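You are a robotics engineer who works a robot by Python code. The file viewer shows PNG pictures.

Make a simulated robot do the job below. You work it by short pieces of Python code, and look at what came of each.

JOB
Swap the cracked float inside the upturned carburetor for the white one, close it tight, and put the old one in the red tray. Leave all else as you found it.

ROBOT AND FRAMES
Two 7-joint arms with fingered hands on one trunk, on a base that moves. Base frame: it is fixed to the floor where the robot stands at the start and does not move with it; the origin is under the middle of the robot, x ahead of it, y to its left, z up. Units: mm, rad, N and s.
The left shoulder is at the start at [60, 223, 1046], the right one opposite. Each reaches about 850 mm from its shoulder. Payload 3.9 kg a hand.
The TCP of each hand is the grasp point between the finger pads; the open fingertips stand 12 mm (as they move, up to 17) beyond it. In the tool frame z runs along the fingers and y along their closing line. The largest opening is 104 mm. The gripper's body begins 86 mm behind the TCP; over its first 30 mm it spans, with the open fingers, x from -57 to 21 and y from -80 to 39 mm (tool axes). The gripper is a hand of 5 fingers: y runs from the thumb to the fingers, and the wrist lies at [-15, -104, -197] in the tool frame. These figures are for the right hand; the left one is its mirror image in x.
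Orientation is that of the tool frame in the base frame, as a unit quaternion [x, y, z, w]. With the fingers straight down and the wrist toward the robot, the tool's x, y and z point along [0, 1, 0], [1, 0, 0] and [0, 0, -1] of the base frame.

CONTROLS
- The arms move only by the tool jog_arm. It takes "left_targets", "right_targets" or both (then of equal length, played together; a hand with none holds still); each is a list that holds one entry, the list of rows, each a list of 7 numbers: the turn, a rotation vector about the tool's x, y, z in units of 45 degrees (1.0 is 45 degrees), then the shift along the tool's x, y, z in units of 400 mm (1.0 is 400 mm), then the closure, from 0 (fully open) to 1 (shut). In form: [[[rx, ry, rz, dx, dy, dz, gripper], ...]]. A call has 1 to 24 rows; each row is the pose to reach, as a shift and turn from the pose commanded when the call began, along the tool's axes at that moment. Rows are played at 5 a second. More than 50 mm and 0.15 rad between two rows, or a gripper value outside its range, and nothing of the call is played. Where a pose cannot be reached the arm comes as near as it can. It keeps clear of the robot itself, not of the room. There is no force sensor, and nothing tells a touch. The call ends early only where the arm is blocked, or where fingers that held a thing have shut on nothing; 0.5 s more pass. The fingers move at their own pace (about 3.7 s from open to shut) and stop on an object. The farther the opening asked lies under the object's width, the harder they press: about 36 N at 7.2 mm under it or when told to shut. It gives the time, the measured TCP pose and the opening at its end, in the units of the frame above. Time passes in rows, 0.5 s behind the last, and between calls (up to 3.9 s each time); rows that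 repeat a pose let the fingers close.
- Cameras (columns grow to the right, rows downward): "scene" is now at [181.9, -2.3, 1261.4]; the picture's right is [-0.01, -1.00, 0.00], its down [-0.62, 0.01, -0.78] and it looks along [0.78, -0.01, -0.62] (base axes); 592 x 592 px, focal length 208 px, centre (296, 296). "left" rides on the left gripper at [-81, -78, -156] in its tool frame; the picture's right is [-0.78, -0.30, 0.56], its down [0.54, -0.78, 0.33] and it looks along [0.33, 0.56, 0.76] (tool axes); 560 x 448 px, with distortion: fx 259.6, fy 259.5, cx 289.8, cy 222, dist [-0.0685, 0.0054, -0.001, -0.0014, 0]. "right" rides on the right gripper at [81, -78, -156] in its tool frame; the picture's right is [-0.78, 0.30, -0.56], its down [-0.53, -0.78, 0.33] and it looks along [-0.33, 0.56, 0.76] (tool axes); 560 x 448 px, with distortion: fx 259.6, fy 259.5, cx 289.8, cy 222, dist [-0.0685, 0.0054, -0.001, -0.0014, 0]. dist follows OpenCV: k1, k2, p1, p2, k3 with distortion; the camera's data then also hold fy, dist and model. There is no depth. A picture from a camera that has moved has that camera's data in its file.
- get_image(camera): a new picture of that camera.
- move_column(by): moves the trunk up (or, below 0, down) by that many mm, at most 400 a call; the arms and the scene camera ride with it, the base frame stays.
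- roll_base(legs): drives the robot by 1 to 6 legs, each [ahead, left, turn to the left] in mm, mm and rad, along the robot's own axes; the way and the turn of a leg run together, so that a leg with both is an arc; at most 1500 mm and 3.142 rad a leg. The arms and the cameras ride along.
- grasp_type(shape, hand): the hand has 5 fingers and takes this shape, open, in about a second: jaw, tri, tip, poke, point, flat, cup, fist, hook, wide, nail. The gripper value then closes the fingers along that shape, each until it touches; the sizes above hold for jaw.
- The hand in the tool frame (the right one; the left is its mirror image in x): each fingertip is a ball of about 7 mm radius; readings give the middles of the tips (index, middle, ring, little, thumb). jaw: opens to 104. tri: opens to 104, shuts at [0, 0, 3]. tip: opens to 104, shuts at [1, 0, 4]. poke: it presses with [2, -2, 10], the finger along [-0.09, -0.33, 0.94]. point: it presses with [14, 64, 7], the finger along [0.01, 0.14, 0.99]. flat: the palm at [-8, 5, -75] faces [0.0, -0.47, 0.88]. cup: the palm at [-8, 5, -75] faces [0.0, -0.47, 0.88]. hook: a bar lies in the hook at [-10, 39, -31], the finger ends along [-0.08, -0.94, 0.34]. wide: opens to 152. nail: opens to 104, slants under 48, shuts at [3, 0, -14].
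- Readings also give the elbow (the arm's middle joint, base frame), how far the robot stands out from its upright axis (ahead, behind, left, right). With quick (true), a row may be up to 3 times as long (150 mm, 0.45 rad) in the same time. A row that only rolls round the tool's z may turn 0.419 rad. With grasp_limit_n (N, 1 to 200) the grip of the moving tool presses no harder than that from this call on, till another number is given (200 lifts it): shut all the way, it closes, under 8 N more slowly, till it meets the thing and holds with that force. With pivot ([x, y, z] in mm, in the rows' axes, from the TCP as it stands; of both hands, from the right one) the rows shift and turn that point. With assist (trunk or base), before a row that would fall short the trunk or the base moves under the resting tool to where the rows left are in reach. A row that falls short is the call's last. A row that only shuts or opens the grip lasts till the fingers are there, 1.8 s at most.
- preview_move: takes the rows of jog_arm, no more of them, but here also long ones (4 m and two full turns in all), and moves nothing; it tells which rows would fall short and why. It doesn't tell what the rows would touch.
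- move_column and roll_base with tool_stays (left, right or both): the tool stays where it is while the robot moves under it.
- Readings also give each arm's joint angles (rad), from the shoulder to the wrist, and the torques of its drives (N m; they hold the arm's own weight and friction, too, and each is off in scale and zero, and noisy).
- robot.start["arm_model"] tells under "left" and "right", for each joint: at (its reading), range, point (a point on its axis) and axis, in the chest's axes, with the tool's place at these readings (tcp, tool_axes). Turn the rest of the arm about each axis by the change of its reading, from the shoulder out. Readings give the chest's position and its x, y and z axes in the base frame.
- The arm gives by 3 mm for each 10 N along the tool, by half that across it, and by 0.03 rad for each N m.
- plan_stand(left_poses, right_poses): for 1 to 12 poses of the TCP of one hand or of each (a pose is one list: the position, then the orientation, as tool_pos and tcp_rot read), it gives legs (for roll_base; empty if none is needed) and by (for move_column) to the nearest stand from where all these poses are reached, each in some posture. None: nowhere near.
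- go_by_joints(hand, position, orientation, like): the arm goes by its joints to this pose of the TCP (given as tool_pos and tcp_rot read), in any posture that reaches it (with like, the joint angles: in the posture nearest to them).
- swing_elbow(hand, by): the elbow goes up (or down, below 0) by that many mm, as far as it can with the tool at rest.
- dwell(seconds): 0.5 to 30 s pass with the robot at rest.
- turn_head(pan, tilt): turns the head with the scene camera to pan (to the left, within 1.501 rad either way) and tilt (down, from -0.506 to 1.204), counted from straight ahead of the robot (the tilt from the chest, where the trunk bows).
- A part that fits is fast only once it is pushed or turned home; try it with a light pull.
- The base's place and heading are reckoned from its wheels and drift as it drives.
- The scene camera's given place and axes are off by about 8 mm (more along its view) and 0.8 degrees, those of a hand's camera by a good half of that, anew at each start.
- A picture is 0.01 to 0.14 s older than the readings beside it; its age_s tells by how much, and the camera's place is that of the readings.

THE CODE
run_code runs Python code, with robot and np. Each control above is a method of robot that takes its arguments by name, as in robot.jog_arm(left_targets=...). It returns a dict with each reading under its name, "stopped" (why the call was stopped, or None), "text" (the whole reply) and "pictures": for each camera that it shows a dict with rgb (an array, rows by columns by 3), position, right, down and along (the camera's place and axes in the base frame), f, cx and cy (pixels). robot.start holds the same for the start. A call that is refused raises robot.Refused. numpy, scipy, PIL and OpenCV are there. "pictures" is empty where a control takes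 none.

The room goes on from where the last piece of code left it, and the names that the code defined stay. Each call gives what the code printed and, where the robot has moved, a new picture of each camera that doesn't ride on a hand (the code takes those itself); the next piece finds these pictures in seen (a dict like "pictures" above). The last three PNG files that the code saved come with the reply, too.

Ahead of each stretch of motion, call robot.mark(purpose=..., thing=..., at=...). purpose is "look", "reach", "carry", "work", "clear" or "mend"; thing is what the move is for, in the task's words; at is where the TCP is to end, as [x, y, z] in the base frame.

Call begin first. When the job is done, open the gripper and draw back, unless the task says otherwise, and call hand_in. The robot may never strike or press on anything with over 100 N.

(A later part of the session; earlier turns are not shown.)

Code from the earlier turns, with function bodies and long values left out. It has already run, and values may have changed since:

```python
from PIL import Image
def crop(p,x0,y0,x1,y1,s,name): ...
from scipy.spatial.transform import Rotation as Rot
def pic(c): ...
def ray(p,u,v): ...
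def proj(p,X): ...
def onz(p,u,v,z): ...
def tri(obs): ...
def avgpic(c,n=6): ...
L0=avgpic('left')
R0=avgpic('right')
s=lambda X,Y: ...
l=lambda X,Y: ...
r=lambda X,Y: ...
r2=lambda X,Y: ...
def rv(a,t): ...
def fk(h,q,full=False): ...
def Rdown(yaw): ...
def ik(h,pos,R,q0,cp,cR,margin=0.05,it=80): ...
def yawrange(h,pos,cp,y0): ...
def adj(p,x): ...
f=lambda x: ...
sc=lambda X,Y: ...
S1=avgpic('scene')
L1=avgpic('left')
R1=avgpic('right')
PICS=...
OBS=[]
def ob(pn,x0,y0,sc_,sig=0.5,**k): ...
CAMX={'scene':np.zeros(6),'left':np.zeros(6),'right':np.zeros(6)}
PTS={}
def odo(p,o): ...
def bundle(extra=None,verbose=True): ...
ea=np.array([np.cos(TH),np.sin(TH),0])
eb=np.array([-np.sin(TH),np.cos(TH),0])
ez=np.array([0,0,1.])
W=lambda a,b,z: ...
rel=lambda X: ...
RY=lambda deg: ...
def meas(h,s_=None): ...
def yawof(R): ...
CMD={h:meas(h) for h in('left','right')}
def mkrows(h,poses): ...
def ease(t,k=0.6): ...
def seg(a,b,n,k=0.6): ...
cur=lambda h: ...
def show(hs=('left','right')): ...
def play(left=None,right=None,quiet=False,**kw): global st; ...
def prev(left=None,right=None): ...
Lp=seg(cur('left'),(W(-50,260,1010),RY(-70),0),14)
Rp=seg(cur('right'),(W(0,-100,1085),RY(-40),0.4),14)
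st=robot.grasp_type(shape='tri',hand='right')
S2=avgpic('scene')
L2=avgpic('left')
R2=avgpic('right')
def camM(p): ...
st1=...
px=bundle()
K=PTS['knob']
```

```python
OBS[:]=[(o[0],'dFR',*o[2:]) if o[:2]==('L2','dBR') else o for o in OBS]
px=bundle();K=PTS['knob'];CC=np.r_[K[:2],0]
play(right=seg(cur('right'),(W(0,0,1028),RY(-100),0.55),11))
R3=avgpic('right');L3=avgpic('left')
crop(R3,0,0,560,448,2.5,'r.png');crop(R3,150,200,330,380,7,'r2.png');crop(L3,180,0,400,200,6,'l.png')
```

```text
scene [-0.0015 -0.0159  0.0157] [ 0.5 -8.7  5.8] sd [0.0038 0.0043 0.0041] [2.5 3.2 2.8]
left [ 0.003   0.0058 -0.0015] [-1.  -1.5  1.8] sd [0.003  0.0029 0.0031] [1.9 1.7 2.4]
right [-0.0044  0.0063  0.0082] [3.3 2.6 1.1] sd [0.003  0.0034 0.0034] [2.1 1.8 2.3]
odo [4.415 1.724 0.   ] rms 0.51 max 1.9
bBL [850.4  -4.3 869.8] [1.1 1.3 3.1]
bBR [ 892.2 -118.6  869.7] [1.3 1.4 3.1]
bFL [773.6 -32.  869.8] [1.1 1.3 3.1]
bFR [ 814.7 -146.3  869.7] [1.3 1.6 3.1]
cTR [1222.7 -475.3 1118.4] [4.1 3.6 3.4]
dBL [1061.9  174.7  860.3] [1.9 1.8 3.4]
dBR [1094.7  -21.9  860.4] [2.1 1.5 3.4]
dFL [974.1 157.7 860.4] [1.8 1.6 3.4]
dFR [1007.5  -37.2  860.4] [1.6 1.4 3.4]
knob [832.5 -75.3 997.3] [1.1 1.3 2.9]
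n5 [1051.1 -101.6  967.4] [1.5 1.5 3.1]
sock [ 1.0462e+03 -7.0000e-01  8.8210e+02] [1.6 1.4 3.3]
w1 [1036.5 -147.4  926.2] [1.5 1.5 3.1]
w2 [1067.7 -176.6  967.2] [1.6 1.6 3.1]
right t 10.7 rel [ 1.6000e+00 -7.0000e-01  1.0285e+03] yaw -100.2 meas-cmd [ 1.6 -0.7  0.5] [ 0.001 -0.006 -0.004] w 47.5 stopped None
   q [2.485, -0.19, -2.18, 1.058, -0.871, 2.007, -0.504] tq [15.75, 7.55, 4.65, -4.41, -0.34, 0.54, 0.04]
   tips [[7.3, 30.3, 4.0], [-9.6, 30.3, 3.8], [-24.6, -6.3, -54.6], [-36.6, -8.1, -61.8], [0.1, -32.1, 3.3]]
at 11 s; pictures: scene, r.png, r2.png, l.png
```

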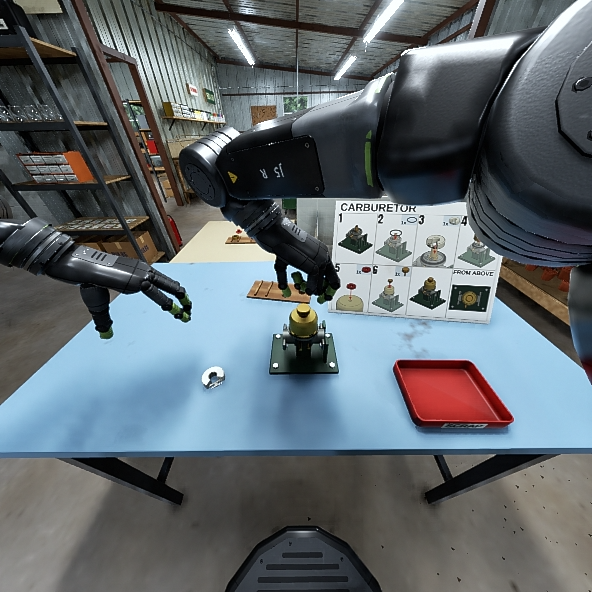

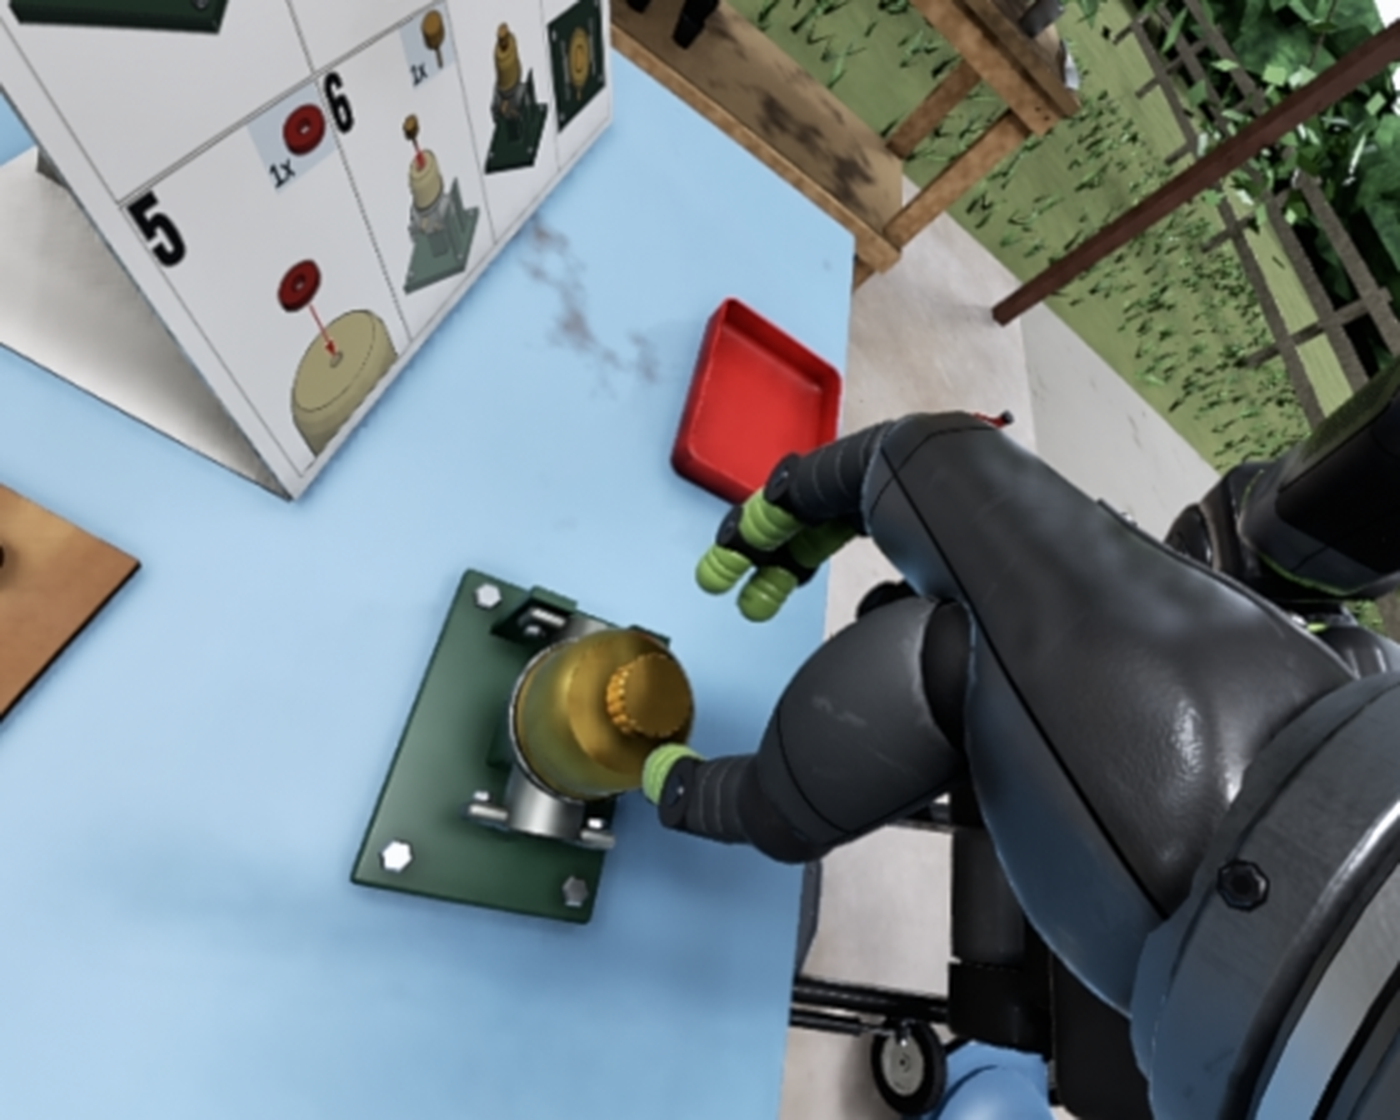

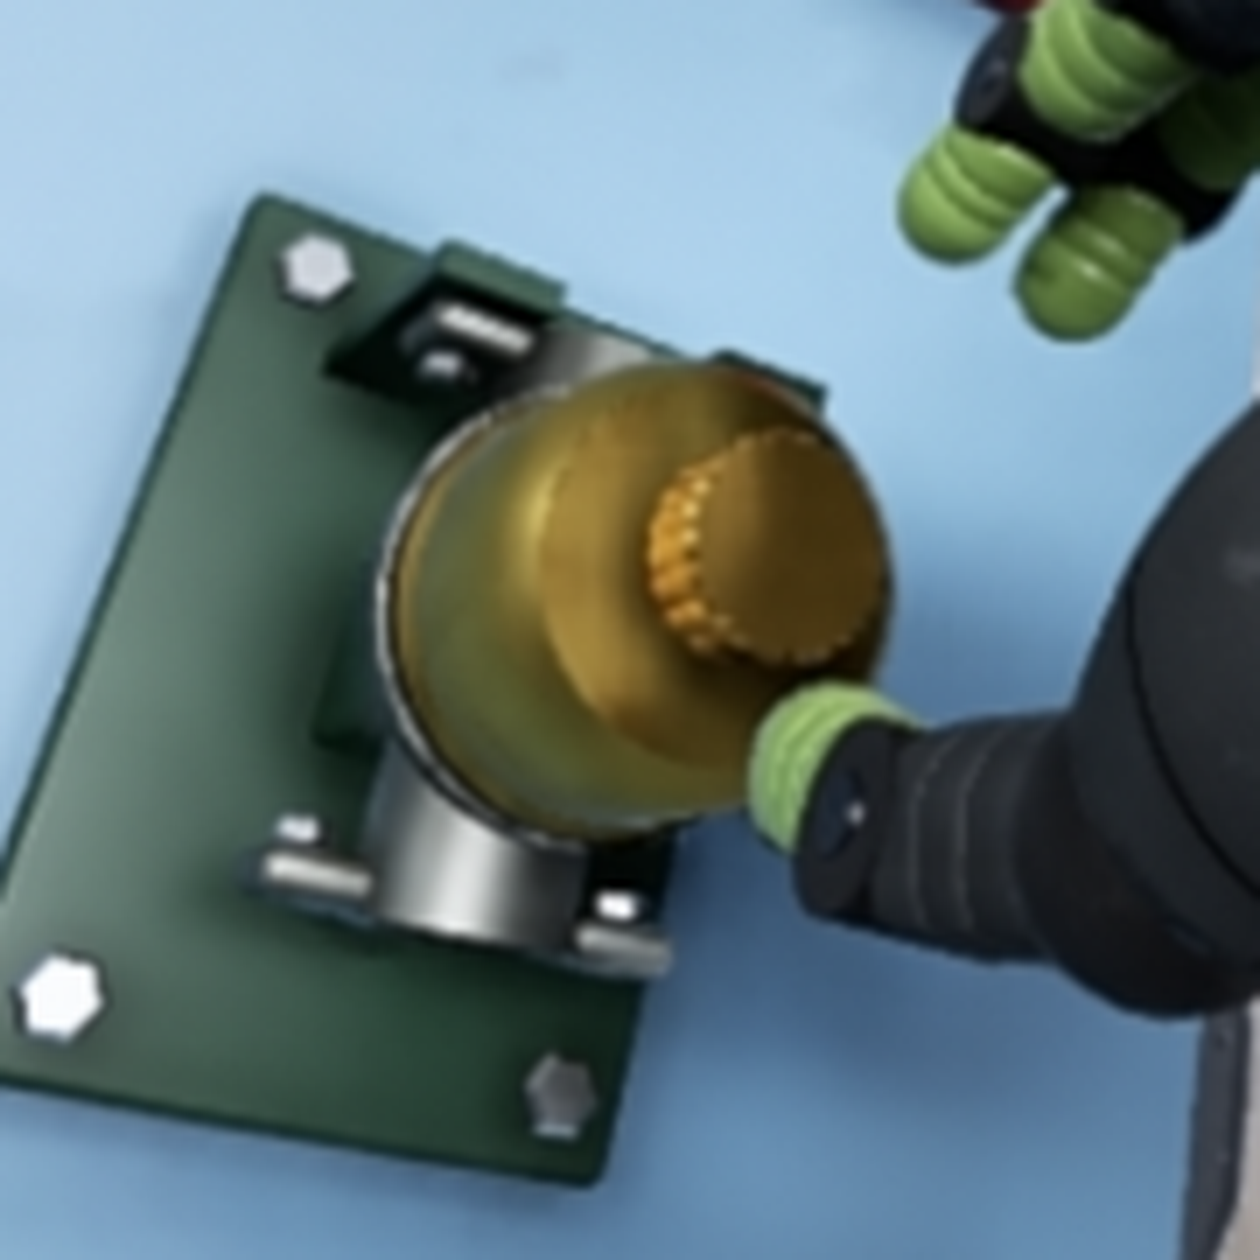

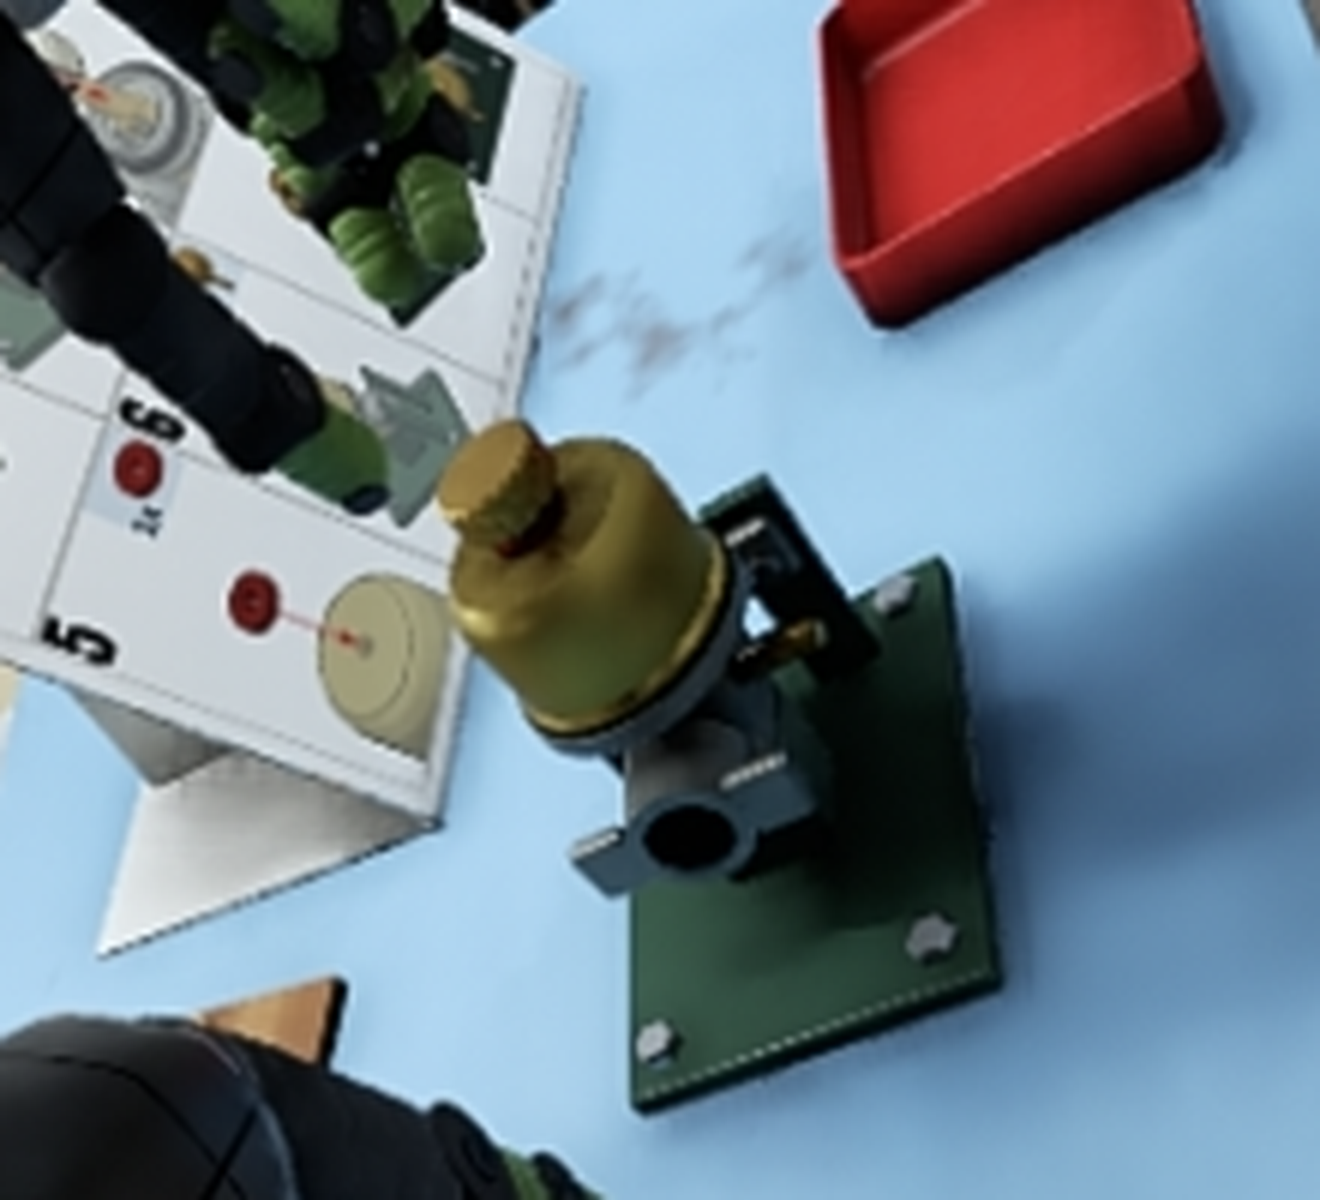

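```python
PICS.update(R3=(R3,'right',1),L3=(L3,'left',1))
ob('R3',150,200,7,sig=0.25,bFL=(562,1096),bBL=(62,997),bBR=(317,268),knob=(789,548))
ob('R3',0,0,2.5,w1=(299,285),w2=(304,129),n5=(158,230),dFR=(139,563))
ob('L3',180,0,6,sig=0.4,bFL=(929,932),bBL=(655,1037),bFR=(894,591),knob=(481,472),w1=(254,602),w2=(138,468),dFR=(339,979))
MNT={'left':(np.array([-81,-78,-156.]),Rot.from_rotvec([-0.6737,-0.6723,-2.507]).as_matrix()),'right':(np.array([81,-78,-156.]),Rot.from_rotvec([-0.6737,0.6723,2.507]).as_matrix())}
def toolfromcam(p,h):
    R=camM(p)@MNT[h][1].T;return p['position']-R@MNT[h][0],R
def toolcam(h,x=None):
    q=dict(R3);q['position']=MNT[h][0];q['right'],q['down'],q['along']=MNT[h][1].T;return adj(q,CAMX[h] if x is None else x)
px=bundle()
tips=np.array([[8.2,30.5,4],[-8.8,30.5,4]])
print(proj(toolcam('right'),tips),150+955/7,200+210/7,150+1076/7,200+283/7)
t,R=toolfromcam(R3,'right');print(rel(t),yawof(R),Rot.from_matrix(R@CMD['right'][1].T).as_rotvec())
print((proj(adj(L3,CAMX['left']),tips@R.T+t)-[180,0])*6)
from PIL import ImageDraw
def circ(c,r,n=72,R=np.eye(3)):
    a=np.linspace(0,2*np.pi,n+1);return np.array(c)+np.c_[r*np.cos(a),r*np.sin(a),0*a]@R.T
def over(p,curves,box,s_,name=None,dots=True):
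    x0,y0,x1,y1=box
    im=Image.fromarray(p['rgb']).crop(box).resize((int((x1-x0)*s_),int((y1-y0)*s_)),Image.LANCZOS);d=ImageDraw.Draw(im)
    cols=['red','lime','cyan','magenta','yellow','white','orange']
    for i,c in enumerate(curves):
        uv=(proj(p,c)-[x0,y0])*s_
        for u,v in uv:d.ellipse([u-1.2,v-1.2,u+1.2,v+1.2],fill=cols[i%7])
    if name:im.save(name)
    return im
def P_(n):return adj(adj(PICS[n][0],CAMX[PICS[n][1]]),px[n])
def boxat(p,X,h):
    u,v=proj(p,X)[0];return (int(u-h),int(v-h),int(u-h)+2*h,int(v-h)+2*h)
def row(ims,name):
    o=Image.new('RGB',(sum(i.width for i in ims),max(i.height for i in ims)));x=0
    for i in ims:o.paste(i,(x,0));x+=i.width
    o.save(name)
K=PTS['knob'];CC=np.r_[K[:2],0]
cv=[circ(K,13),circ(K-12*ez,13),circ(K-19*ez,9),circ(K-19*ez,24),circ(K-57*ez,31)]
row([over(P_(n),cv,boxat(P_(n),K-30*ez,45),9) for n in('L2','R3')],'a.png')
```

```text
scene [-0.0013 -0.0181  0.0139] [ 0.7 -9.5  7. ] sd [0.0037 0.0039 0.0036] [2.2 3.1 2.7]
left [ 0.0015  0.0046 -0.0034] [-1.3 -2.1  2.4] sd [0.0026 0.0024 0.0026] [1.8 1.5 2.4]
right [-0.0024  0.0062  0.0057] [2.9 1.  1.3] sd [0.0024 0.0025 0.0026] [1.8 1.2 2.3]
odo [5.032 0.825 0.   ] rms 0.53 max 1.8
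bBL [851.1  -3.6 870.5] [0.7 0.8 3. ]
bBR [ 893.  -117.6  870.4] [0.7 0.8 3. ]
bFL [774.5 -31.4 870.4] [0.8 0.9 3. ]
bFR [ 815.8 -145.4  870.4] [0.8 0.9 3. ]
cTR [1223.9 -472.4 1118.6] [4.  3.2 3.3]
dBL [1061.6  175.6  861.2] [1.6 1.5 3.2]
dBR [1094.8  -20.5  861.3] [1.6 1.1 3.2]
dFL [974.  158.4 861.3] [1.6 1.4 3.2]
dFR [1007.4  -35.9  861.3] [1.  0.9 3.2]
knob [833.5 -74.4 997.6] [0.7 0.7 2.9]
n5 [1052.2 -100.   968.1] [1.  0.9 3.1]
sock [1.0463e+03 5.0000e-01 8.8290e+02] [1.2 1.  3.2]
w1 [1037.1 -145.8  926.8] [0.9 0.9 3.1]
w2 [1067.9 -175.   968.1] [1. 1. 3.]
[[284.00826781 230.05232238]
 [300.42603967 240.88955094]] 286.42857142857144 230.0 303.7142857142857 240.42857142857144
[   1.6   -1.5 1028.3] -100.18948233483823 [ 0.00208519 -0.0033987  -0.00330978]
[[399.28885409 287.0941618 ]
 [458.6219758  251.57289301]]
at 11 s; pictures: a.png
```

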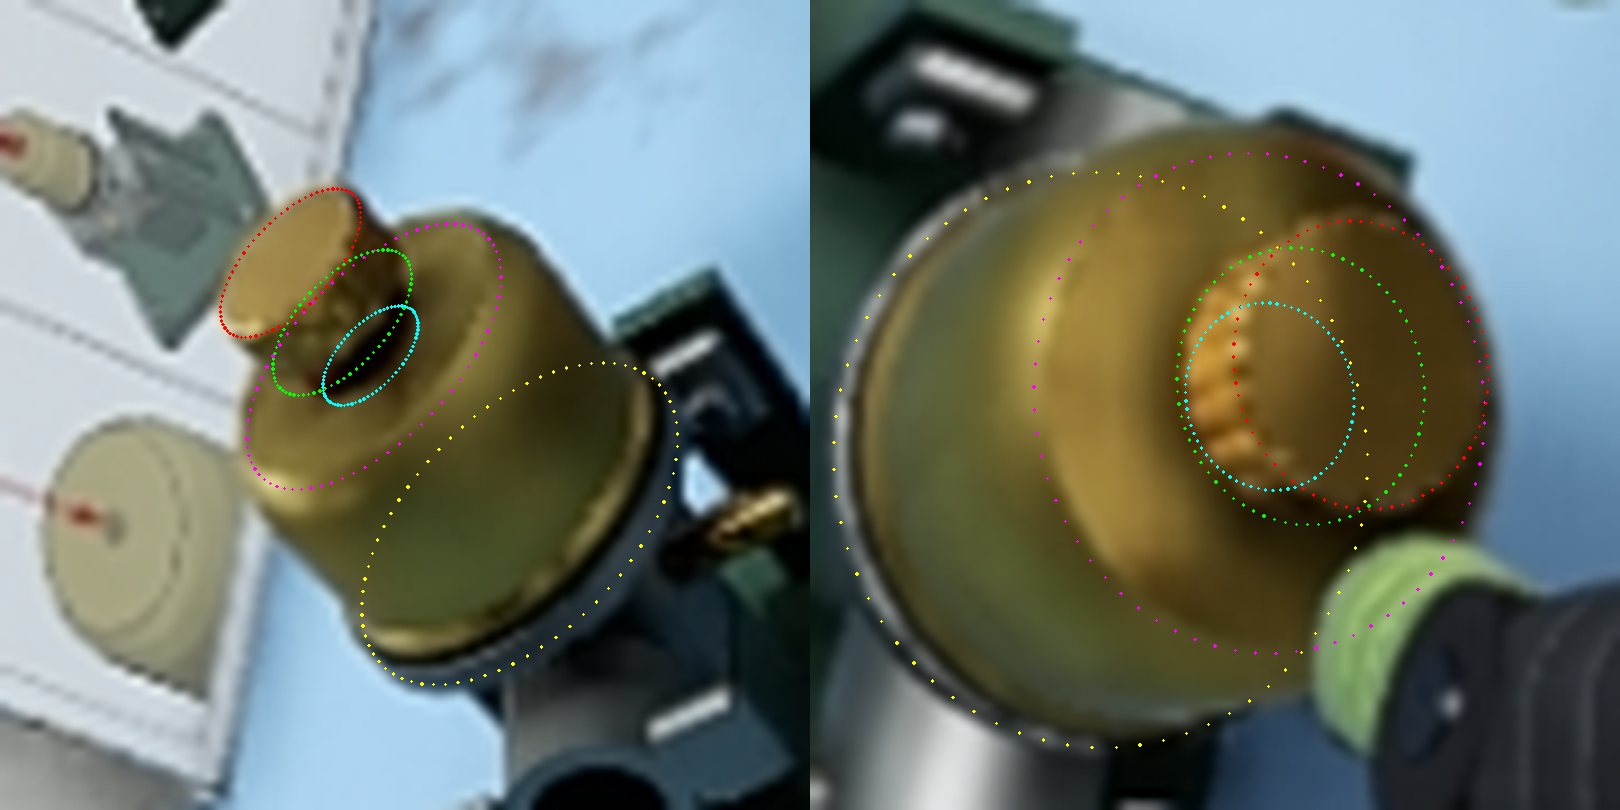

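```python
TIPOBS=[('right',tips,np.array([[286.4,230.0],[303.7,240.4]])),('left',np.array([[-6,58.6,3.2],[11.2,59.2,4.1],[28,60,-0.2]]),np.array([[230+282/6,50+943/6],[230+195/6,50+1010/6],[230+89/6,50+1057/6]]))]
ext=lambda cx,P:np.concatenate([((proj(toolcam(h,cx[h]),T)-uv)/1.0).ravel() for h,T,uv in TIPOBS])
print(ext(CAMX,PTS).round(1))
px=bundle(ext);print(ext(CAMX,PTS).round(1))
K=PTS['knob'];CC=np.r_[K[:2],0]
print(rel(CMD['right'][0]),rel(toolfromcam(R3,'right')[0]),rel(meas('right')[0]))
```

```text
[-2.4  0.1 -3.3  0.5  1.4  2.2  1.2  1.7  1.5  1.7]
scene [-0.0012 -0.0183  0.0139] [ 0.4 -7.5  8.8] sd [0.0037 0.0038 0.0034] [2.1 2.3 2.1]
left [ 0.0016  0.0044 -0.0036] [-0.2 -0.7  4.5] sd [0.0025 0.0023 0.0023] [0.7 0.8 1.3]
right [-0.0022  0.0061  0.0058] [1.  1.7 3.1] sd [0.0023 0.0025 0.0022] [0.7 0.6 1.1]
odo [5.192 0.651 0.   ] rms 0.53 max 1.8
bBL [851.3  -3.1 867.8] [0.7 0.7 1.1]
bBR [ 893.2 -117.2  867.8] [0.7 0.7 1.1]
bFL [774.7 -31.  867.8] [0.7 0.7 1.1]
bFR [ 816.  -144.9  867.8] [0.7 0.8 1.1]
cTR [1224.2 -472.  1116. ] [3.9 3.1 1.9]
dBL [1061.9  176.1  858.6] [1.6 1.4 1.5]
dBR [1095.1  -20.1  858.7] [1.6 1.  1.5]
dFL [974.3 158.9 858.7] [1.6 1.3 1.5]
dFR [1007.6  -35.4  858.7] [1.  0.8 1.5]
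knob [833.8 -74.  994.9] [0.6 0.6 1. ]
n5 [1052.3  -99.6  965.5] [1.  0.8 1.3]
sock [1.0466e+03 1.0000e+00 8.8030e+02] [1.2 0.9 1.6]
w1 [1037.3 -145.4  924.3] [0.9 0.8 1.3]
w2 [1068.1 -174.5  965.5] [1.  0.9 1.3]
[-0.  -0.6 -0.8 -0.1  0.   0.5 -0.2  0.1 -0.1  0.2]
[-1.600e+00 -8.000e-01  1.028e+03] [   0.    -2.3 1028.3] [   0.    -1.5 1028.5]
at 11 s; pictures: none, as the robot has not moved
```

```python
CMD['right']=(CMD['right'][0]+1.3*ea-1.2*eb+0.3*ez,CMD['right'][1])
robot.mark(purpose='reach',thing='thumb screw of the carburetor',at=W(0,0,993.5).round().tolist())
ps=seg(cur('right'),(W(0,0,993.5),RY(-100),0.6),4)
ps+=[(ps[-1][0],ps[-1][1],0.85)]
play(right=ps)
R4=avgpic('right');L4=avgpic('left')
def look2(name='a.png',X=None,cv=None,n=4,h=45,s_=9):
    global Lc,Rc
    Lc=adj(avgpic('left',n),CAMX['left']);Rc=adj(avgpic('right',n),CAMX['right'])
    X=K-10*ez if X is None else X
    row([over(p,cv if cv is not None else [circ(K,13,36)],boxat(p,X,h),s_) for p in(Lc,Rc)],name)
look2();print(rel(toolfromcam(R4,'right')[0]))
```

```text
right t 13.1 rel [-9.000e-01  2.400e+00  9.931e+02] yaw -99.9 meas-cmd [-0.9  2.4 -0.4] [-0.005  0.006  0.002] w 19.0 stopped None
   q [2.381, -0.152, -2.089, 1.117, -0.969, 1.997, -0.41] tq [16.99, 8.34, 4.0, -3.8, -0.43, 1.19, 0.21]
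   tips [[8.1, 15.8, 3.1], [-8.6, 16.4, 1.9], [-24.7, -7.4, -63.0], [-35.6, -7.7, -68.3], [1.2, -17.1, 2.8]]
[ 8.000e-01 -5.000e-01  9.931e+02]
at 13 s; pictures: scene, a.png
```

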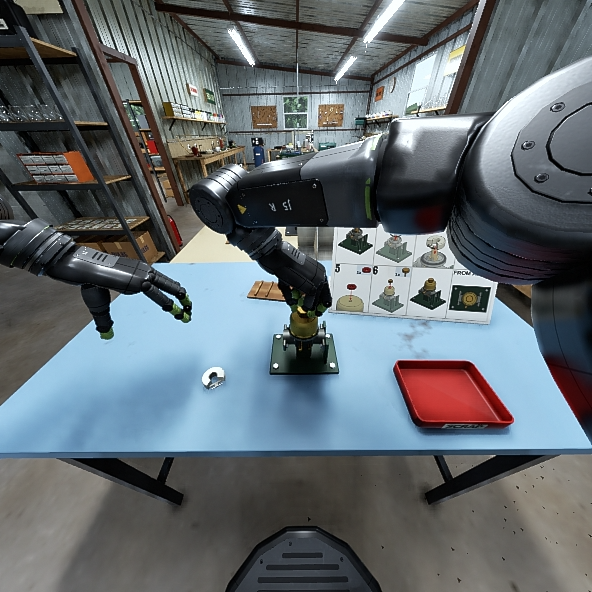

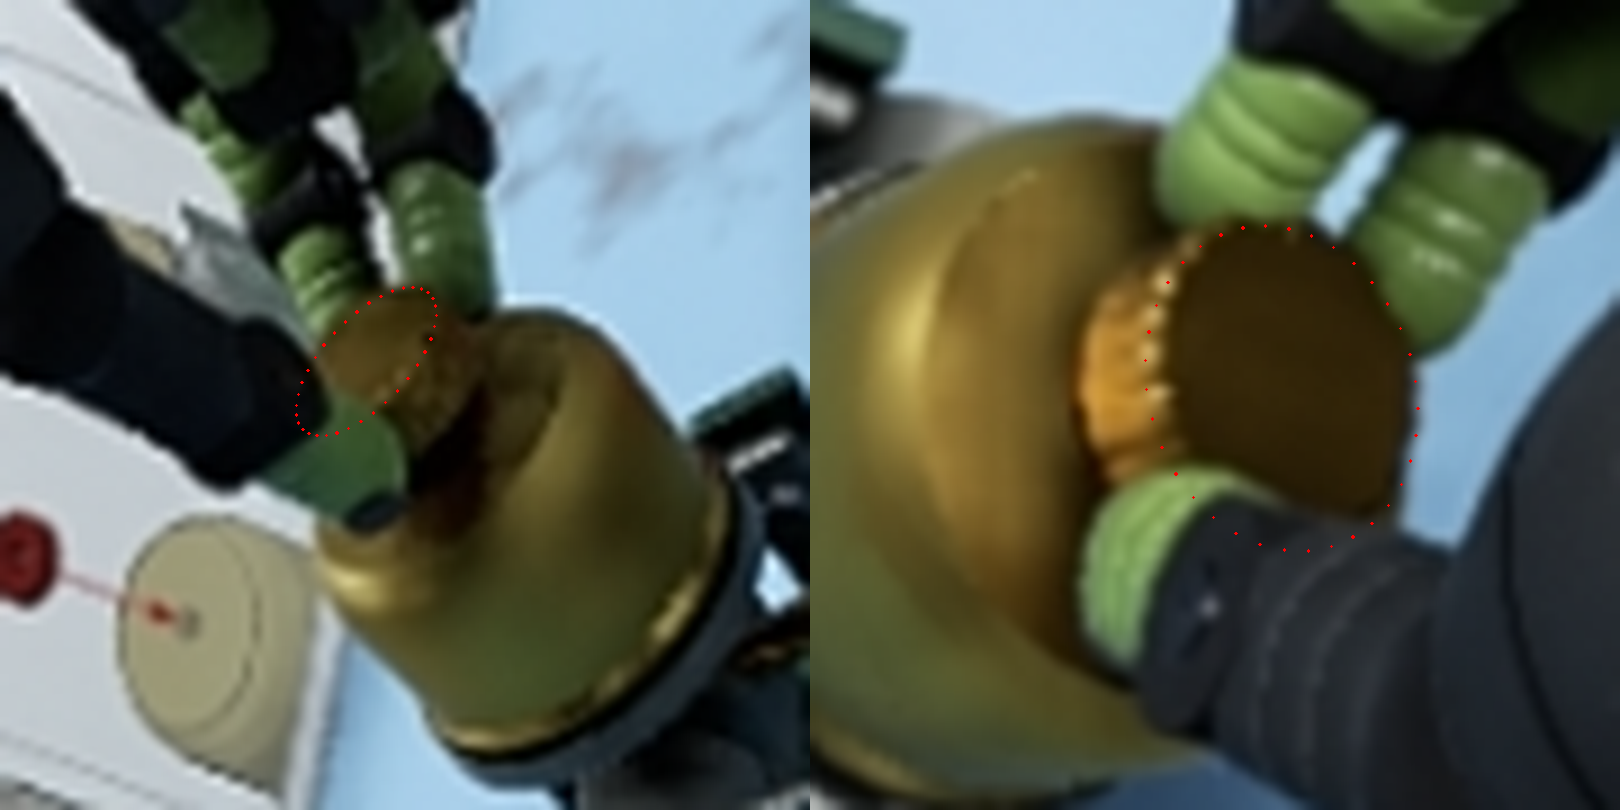

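```python
def turn(h,y1,dz=0,g=None,step=0.30,k=0.5,pos=None):
    p0,R_,g0=cur(h);y0=yawof(R_);n=max(2,int(np.ceil(abs(np.radians(y1-y0))*(1+0.571*k)/step)));o=[]
    p1=p0+dz*ez if pos is None else pos
    for i in range(1,n+1):
        t=ease(i/n,k);o.append((p0+(p1-p0)*t,rv(ez,np.radians(y1-y0)*t)@R_,g0 if g is None else g))
    return o
robot.mark(purpose='work',thing='thumb screw of the carburetor',at=W(0,0,994).round().tolist())
try:
    play(right=turn('right',55,dz=0.6))
except robot.Refused as e:
    print(e);play(right=turn('right',55))
look2();R5=avgpic('right');print(rel(toolfromcam(R5,'right')[0]))
crop(R5,0,0,560,448,2.5,'r.png')
```

```text
right t 16.0 rel [ -1.7  -1.1 994.2] yaw 55.0 meas-cmd [-1.7 -1.1  0.1] [-0.001 -0.008 -0.001] w 19.7 stopped None
   q [2.14, 0.569, -1.6, 1.798, -1.41, 1.056, -2.813] tq [17.0, 0.41, 11.16, -4.21, -0.67, -1.16, 0.05]
   tips [[8.8, 16.6, 3.1], [-8.5, 16.3, 2.9], [-25.4, -4.3, -66.2], [-36.7, -5.9, -70.3], [-0.4, -16.9, 2.3]]
[-4.000e-01 -4.000e-01  9.934e+02]
at 16 s; pictures: scene, a.png, r.png
```

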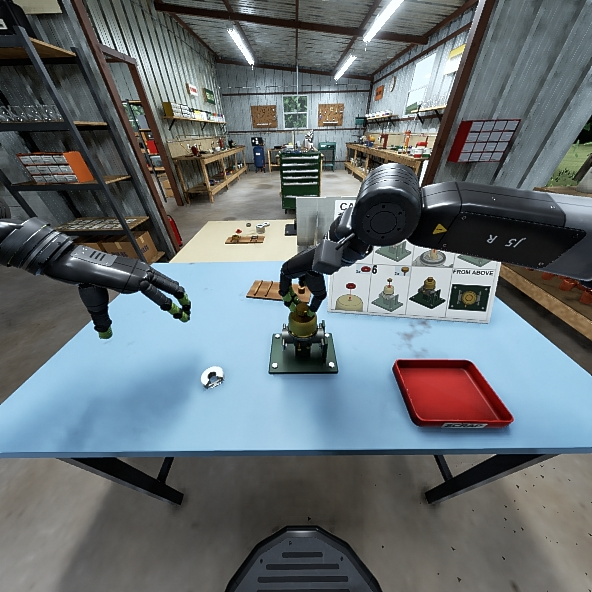

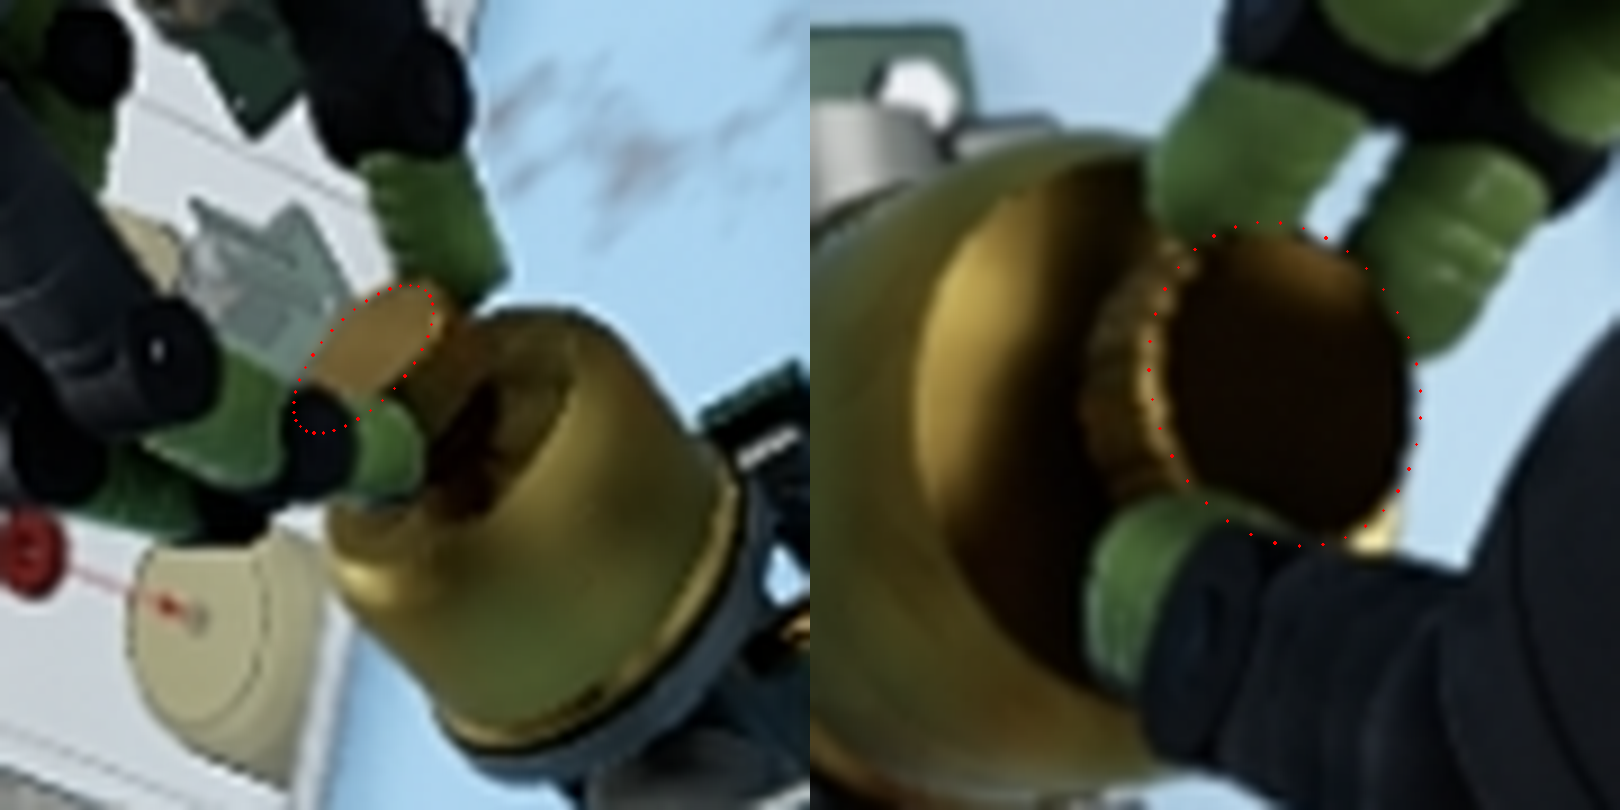

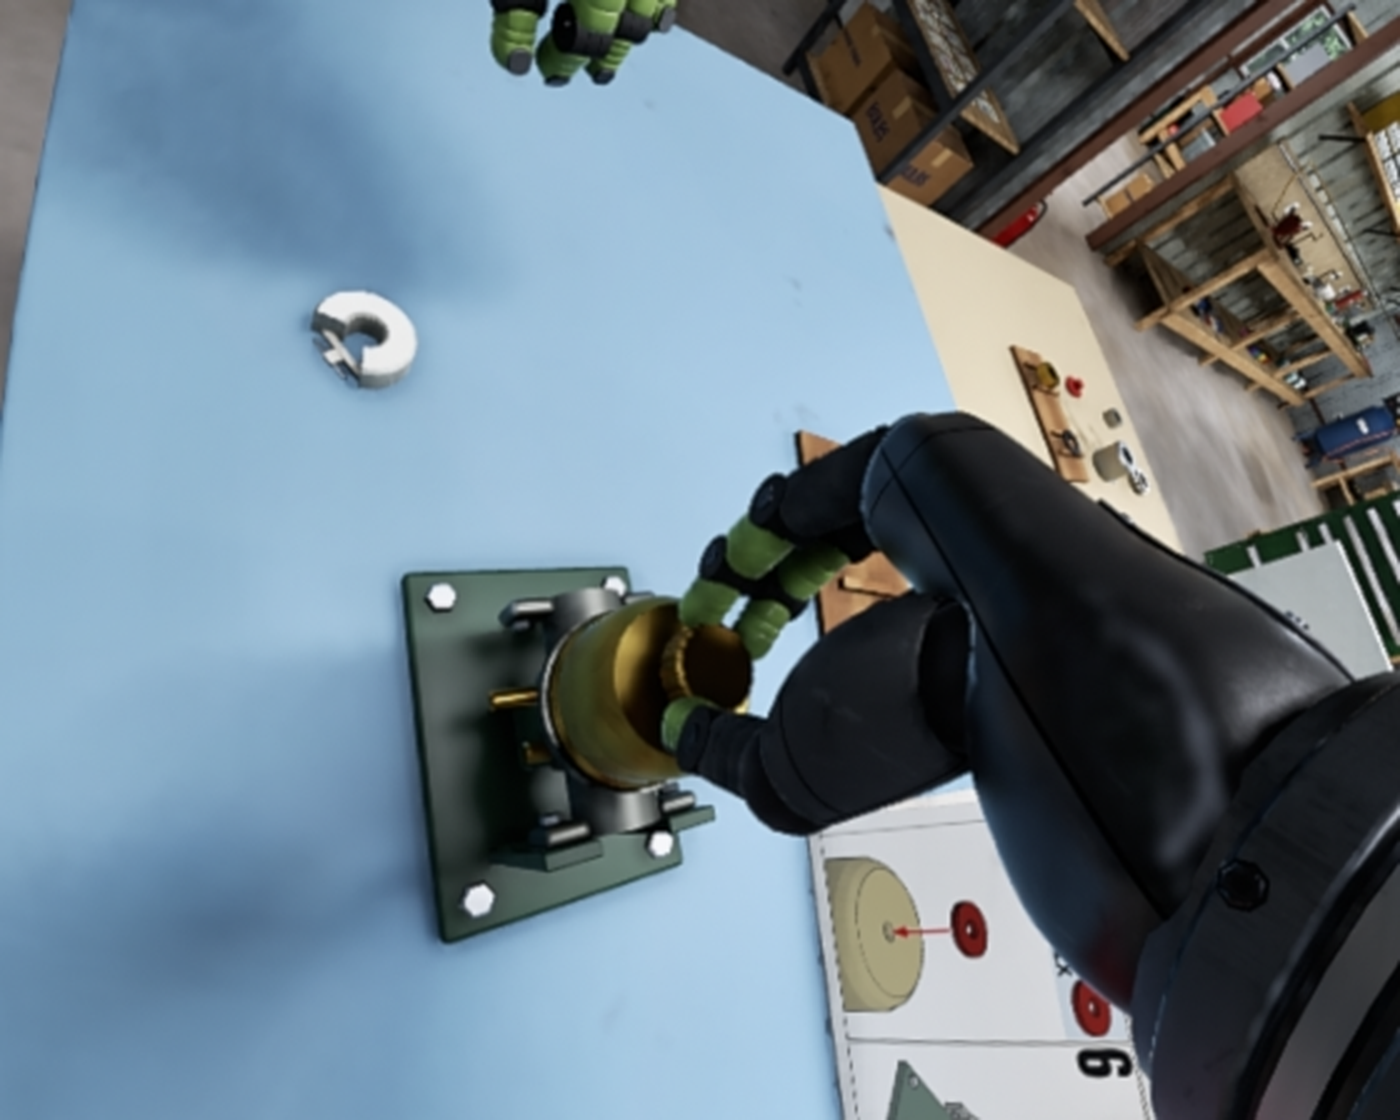

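```python
def rewind(h,y,pos,go=0.62,gc=0.85):
    p,R,g=cur(h)
    ps=[(p,R,go)]+turn(h,y,g=go,step=0.38,pos=pos)
    return ps+[(ps[-1][0],ps[-1][1],gc)]
play(right=rewind('right',-100,W(0,0,993.5)))
R6=avgpic('right');L6=avgpic('left');print(rel(toolfromcam(R6,'right')[0]))
b=(235,55,295,115)
row([over(p,[],b,12) for p in(L4,L6)],'a.png')
b=(245,235,315,305)
row([over(p,[],b,11) for p in(R4,R6)],'b.png')
```

```text
right t 20.7 rel [-3.000e-01  1.300e+00  9.939e+02] yaw -100.0 meas-cmd [-0.3  1.3  0.4] [-0.004 -0.002 -0.   ] w 18.3 stopped None
   q [2.37, -0.15, -2.065, 1.114, -0.99, 2.014, -0.396] tq [17.16, 6.53, 5.31, -4.4, -0.23, 0.5, 0.12]
   tips [[10.1, 16.8, 3.5], [-8.5, 16.3, 2.9], [-25.5, -7.2, -60.9], [-36.0, -6.7, -67.3], [0.4, -16.7, 2.8]]
[-5.000e-01  2.000e+00  9.932e+02]
at 21 s; pictures: scene, a.png, b.png
```

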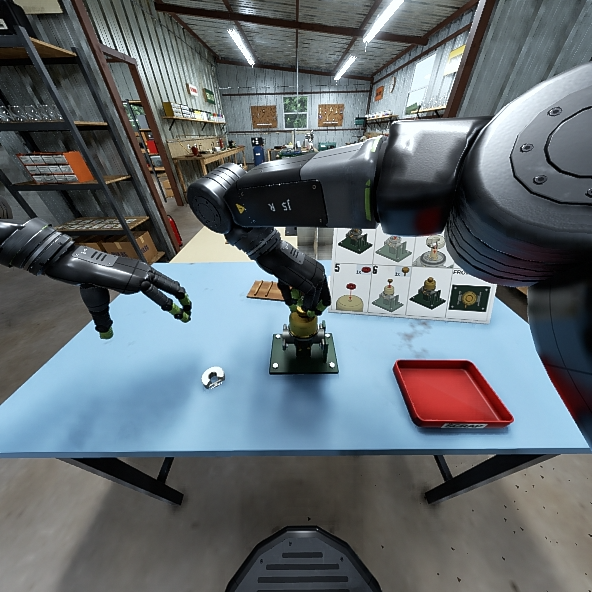

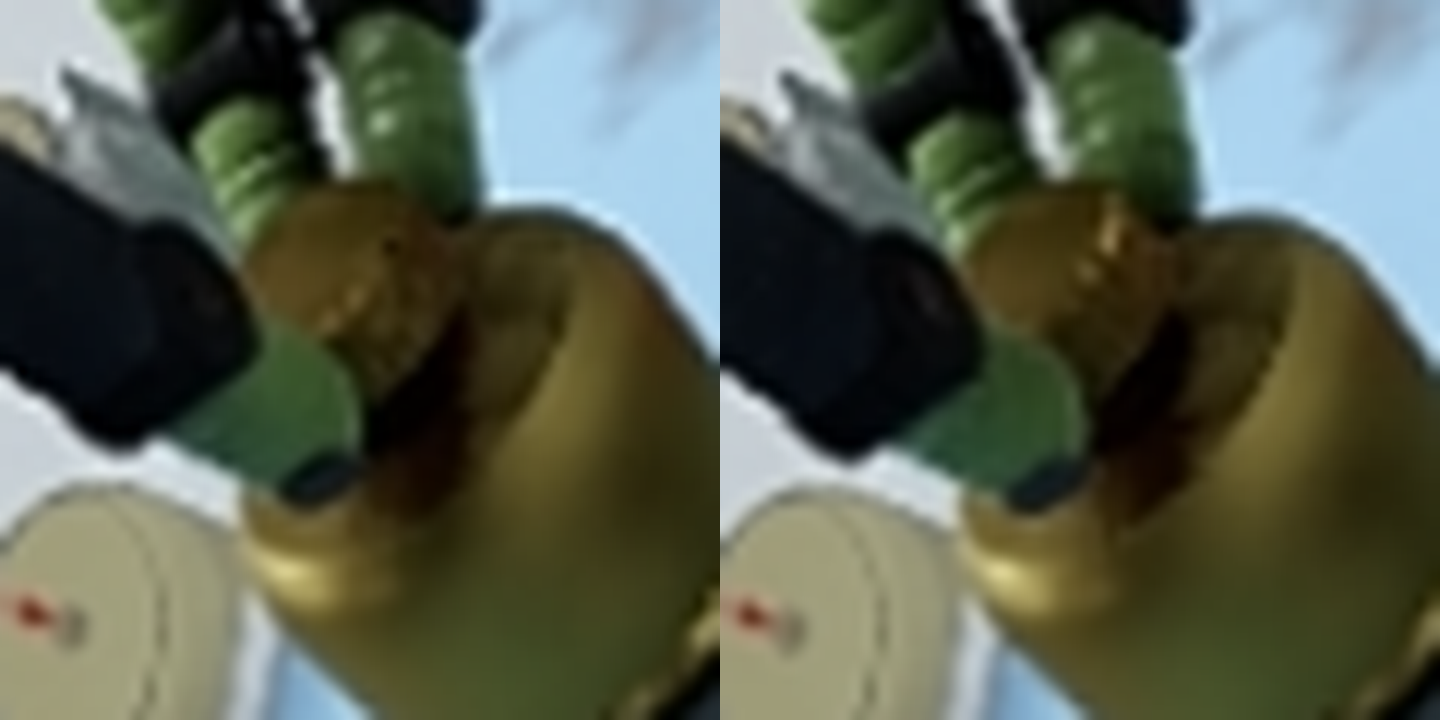

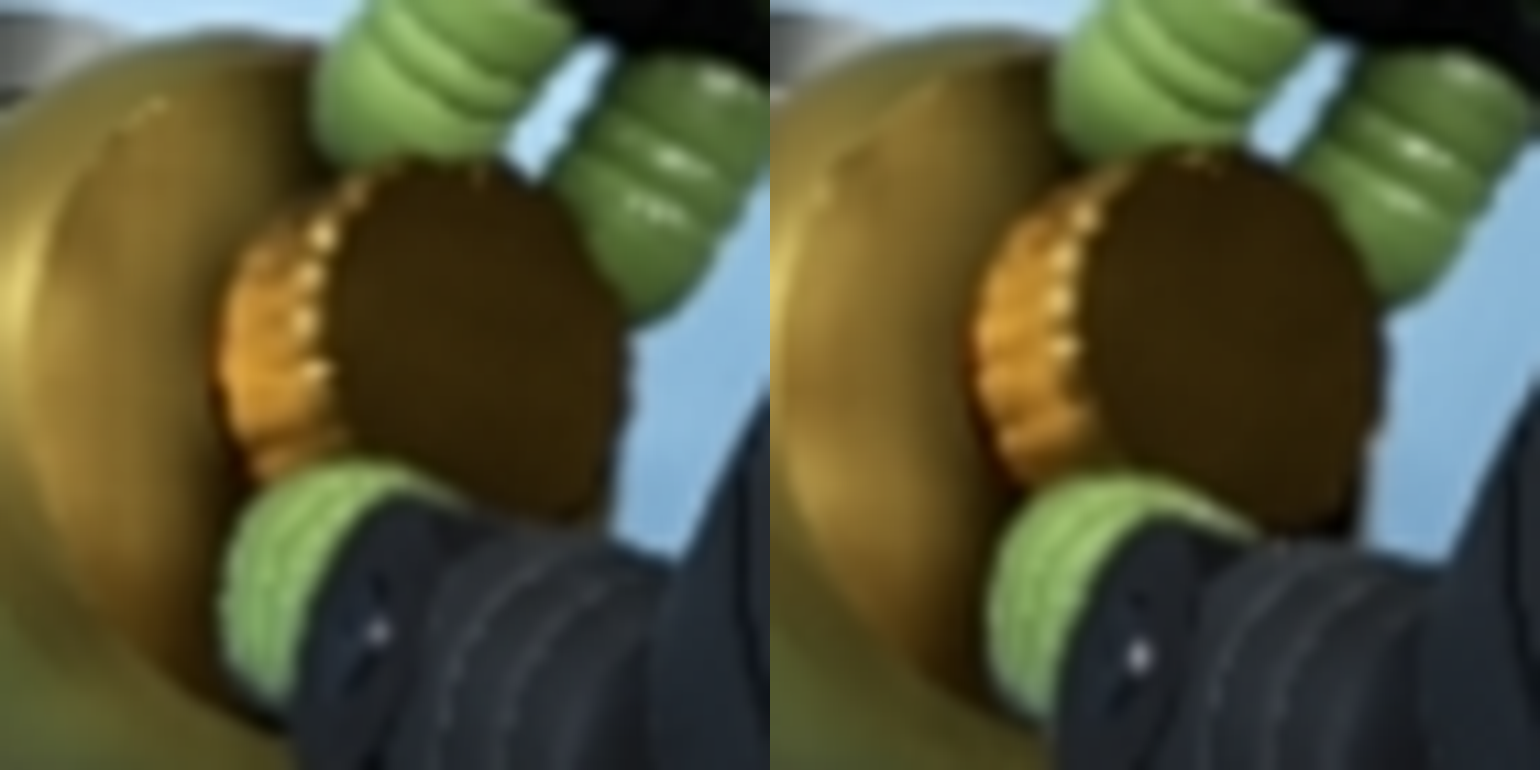

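```python
play(right=turn('right',55,dz=2.0))
R7=avgpic('right');L7=avgpic('left');print(rel(toolfromcam(R7,'right')[0]))
b=(235,55,295,115)
L5=Lc
row([over(p,[],b,12) for p in(L5,L7)],'a.png')
b=(205,220,315,330)
row([over(p,[],b,7) for p in(R5,R7)],'b.png')
```

```text
right t 23.7 rel [1.00e+00 5.00e-01 9.94e+02] yaw 55.1 meas-cmd [ 1.   0.5 -1.5] [0.005 0.005 0.001] w 17.9 stopped None
   q [2.126, 0.571, -1.59, 1.791, -1.403, 1.056, -2.822] tq [16.8, -0.09, 11.39, -3.19, -0.23, -1.29, 0.14]
   tips [[9.1, 15.5, 4.7], [-9.2, 14.7, 5.0], [-25.8, -4.8, -64.8], [-37.0, -5.2, -69.9], [0.2, -17.6, 3.0]]
[-5.000e-01  2.000e-01  9.953e+02]
at 24 s; pictures: scene, a.png, b.png
```

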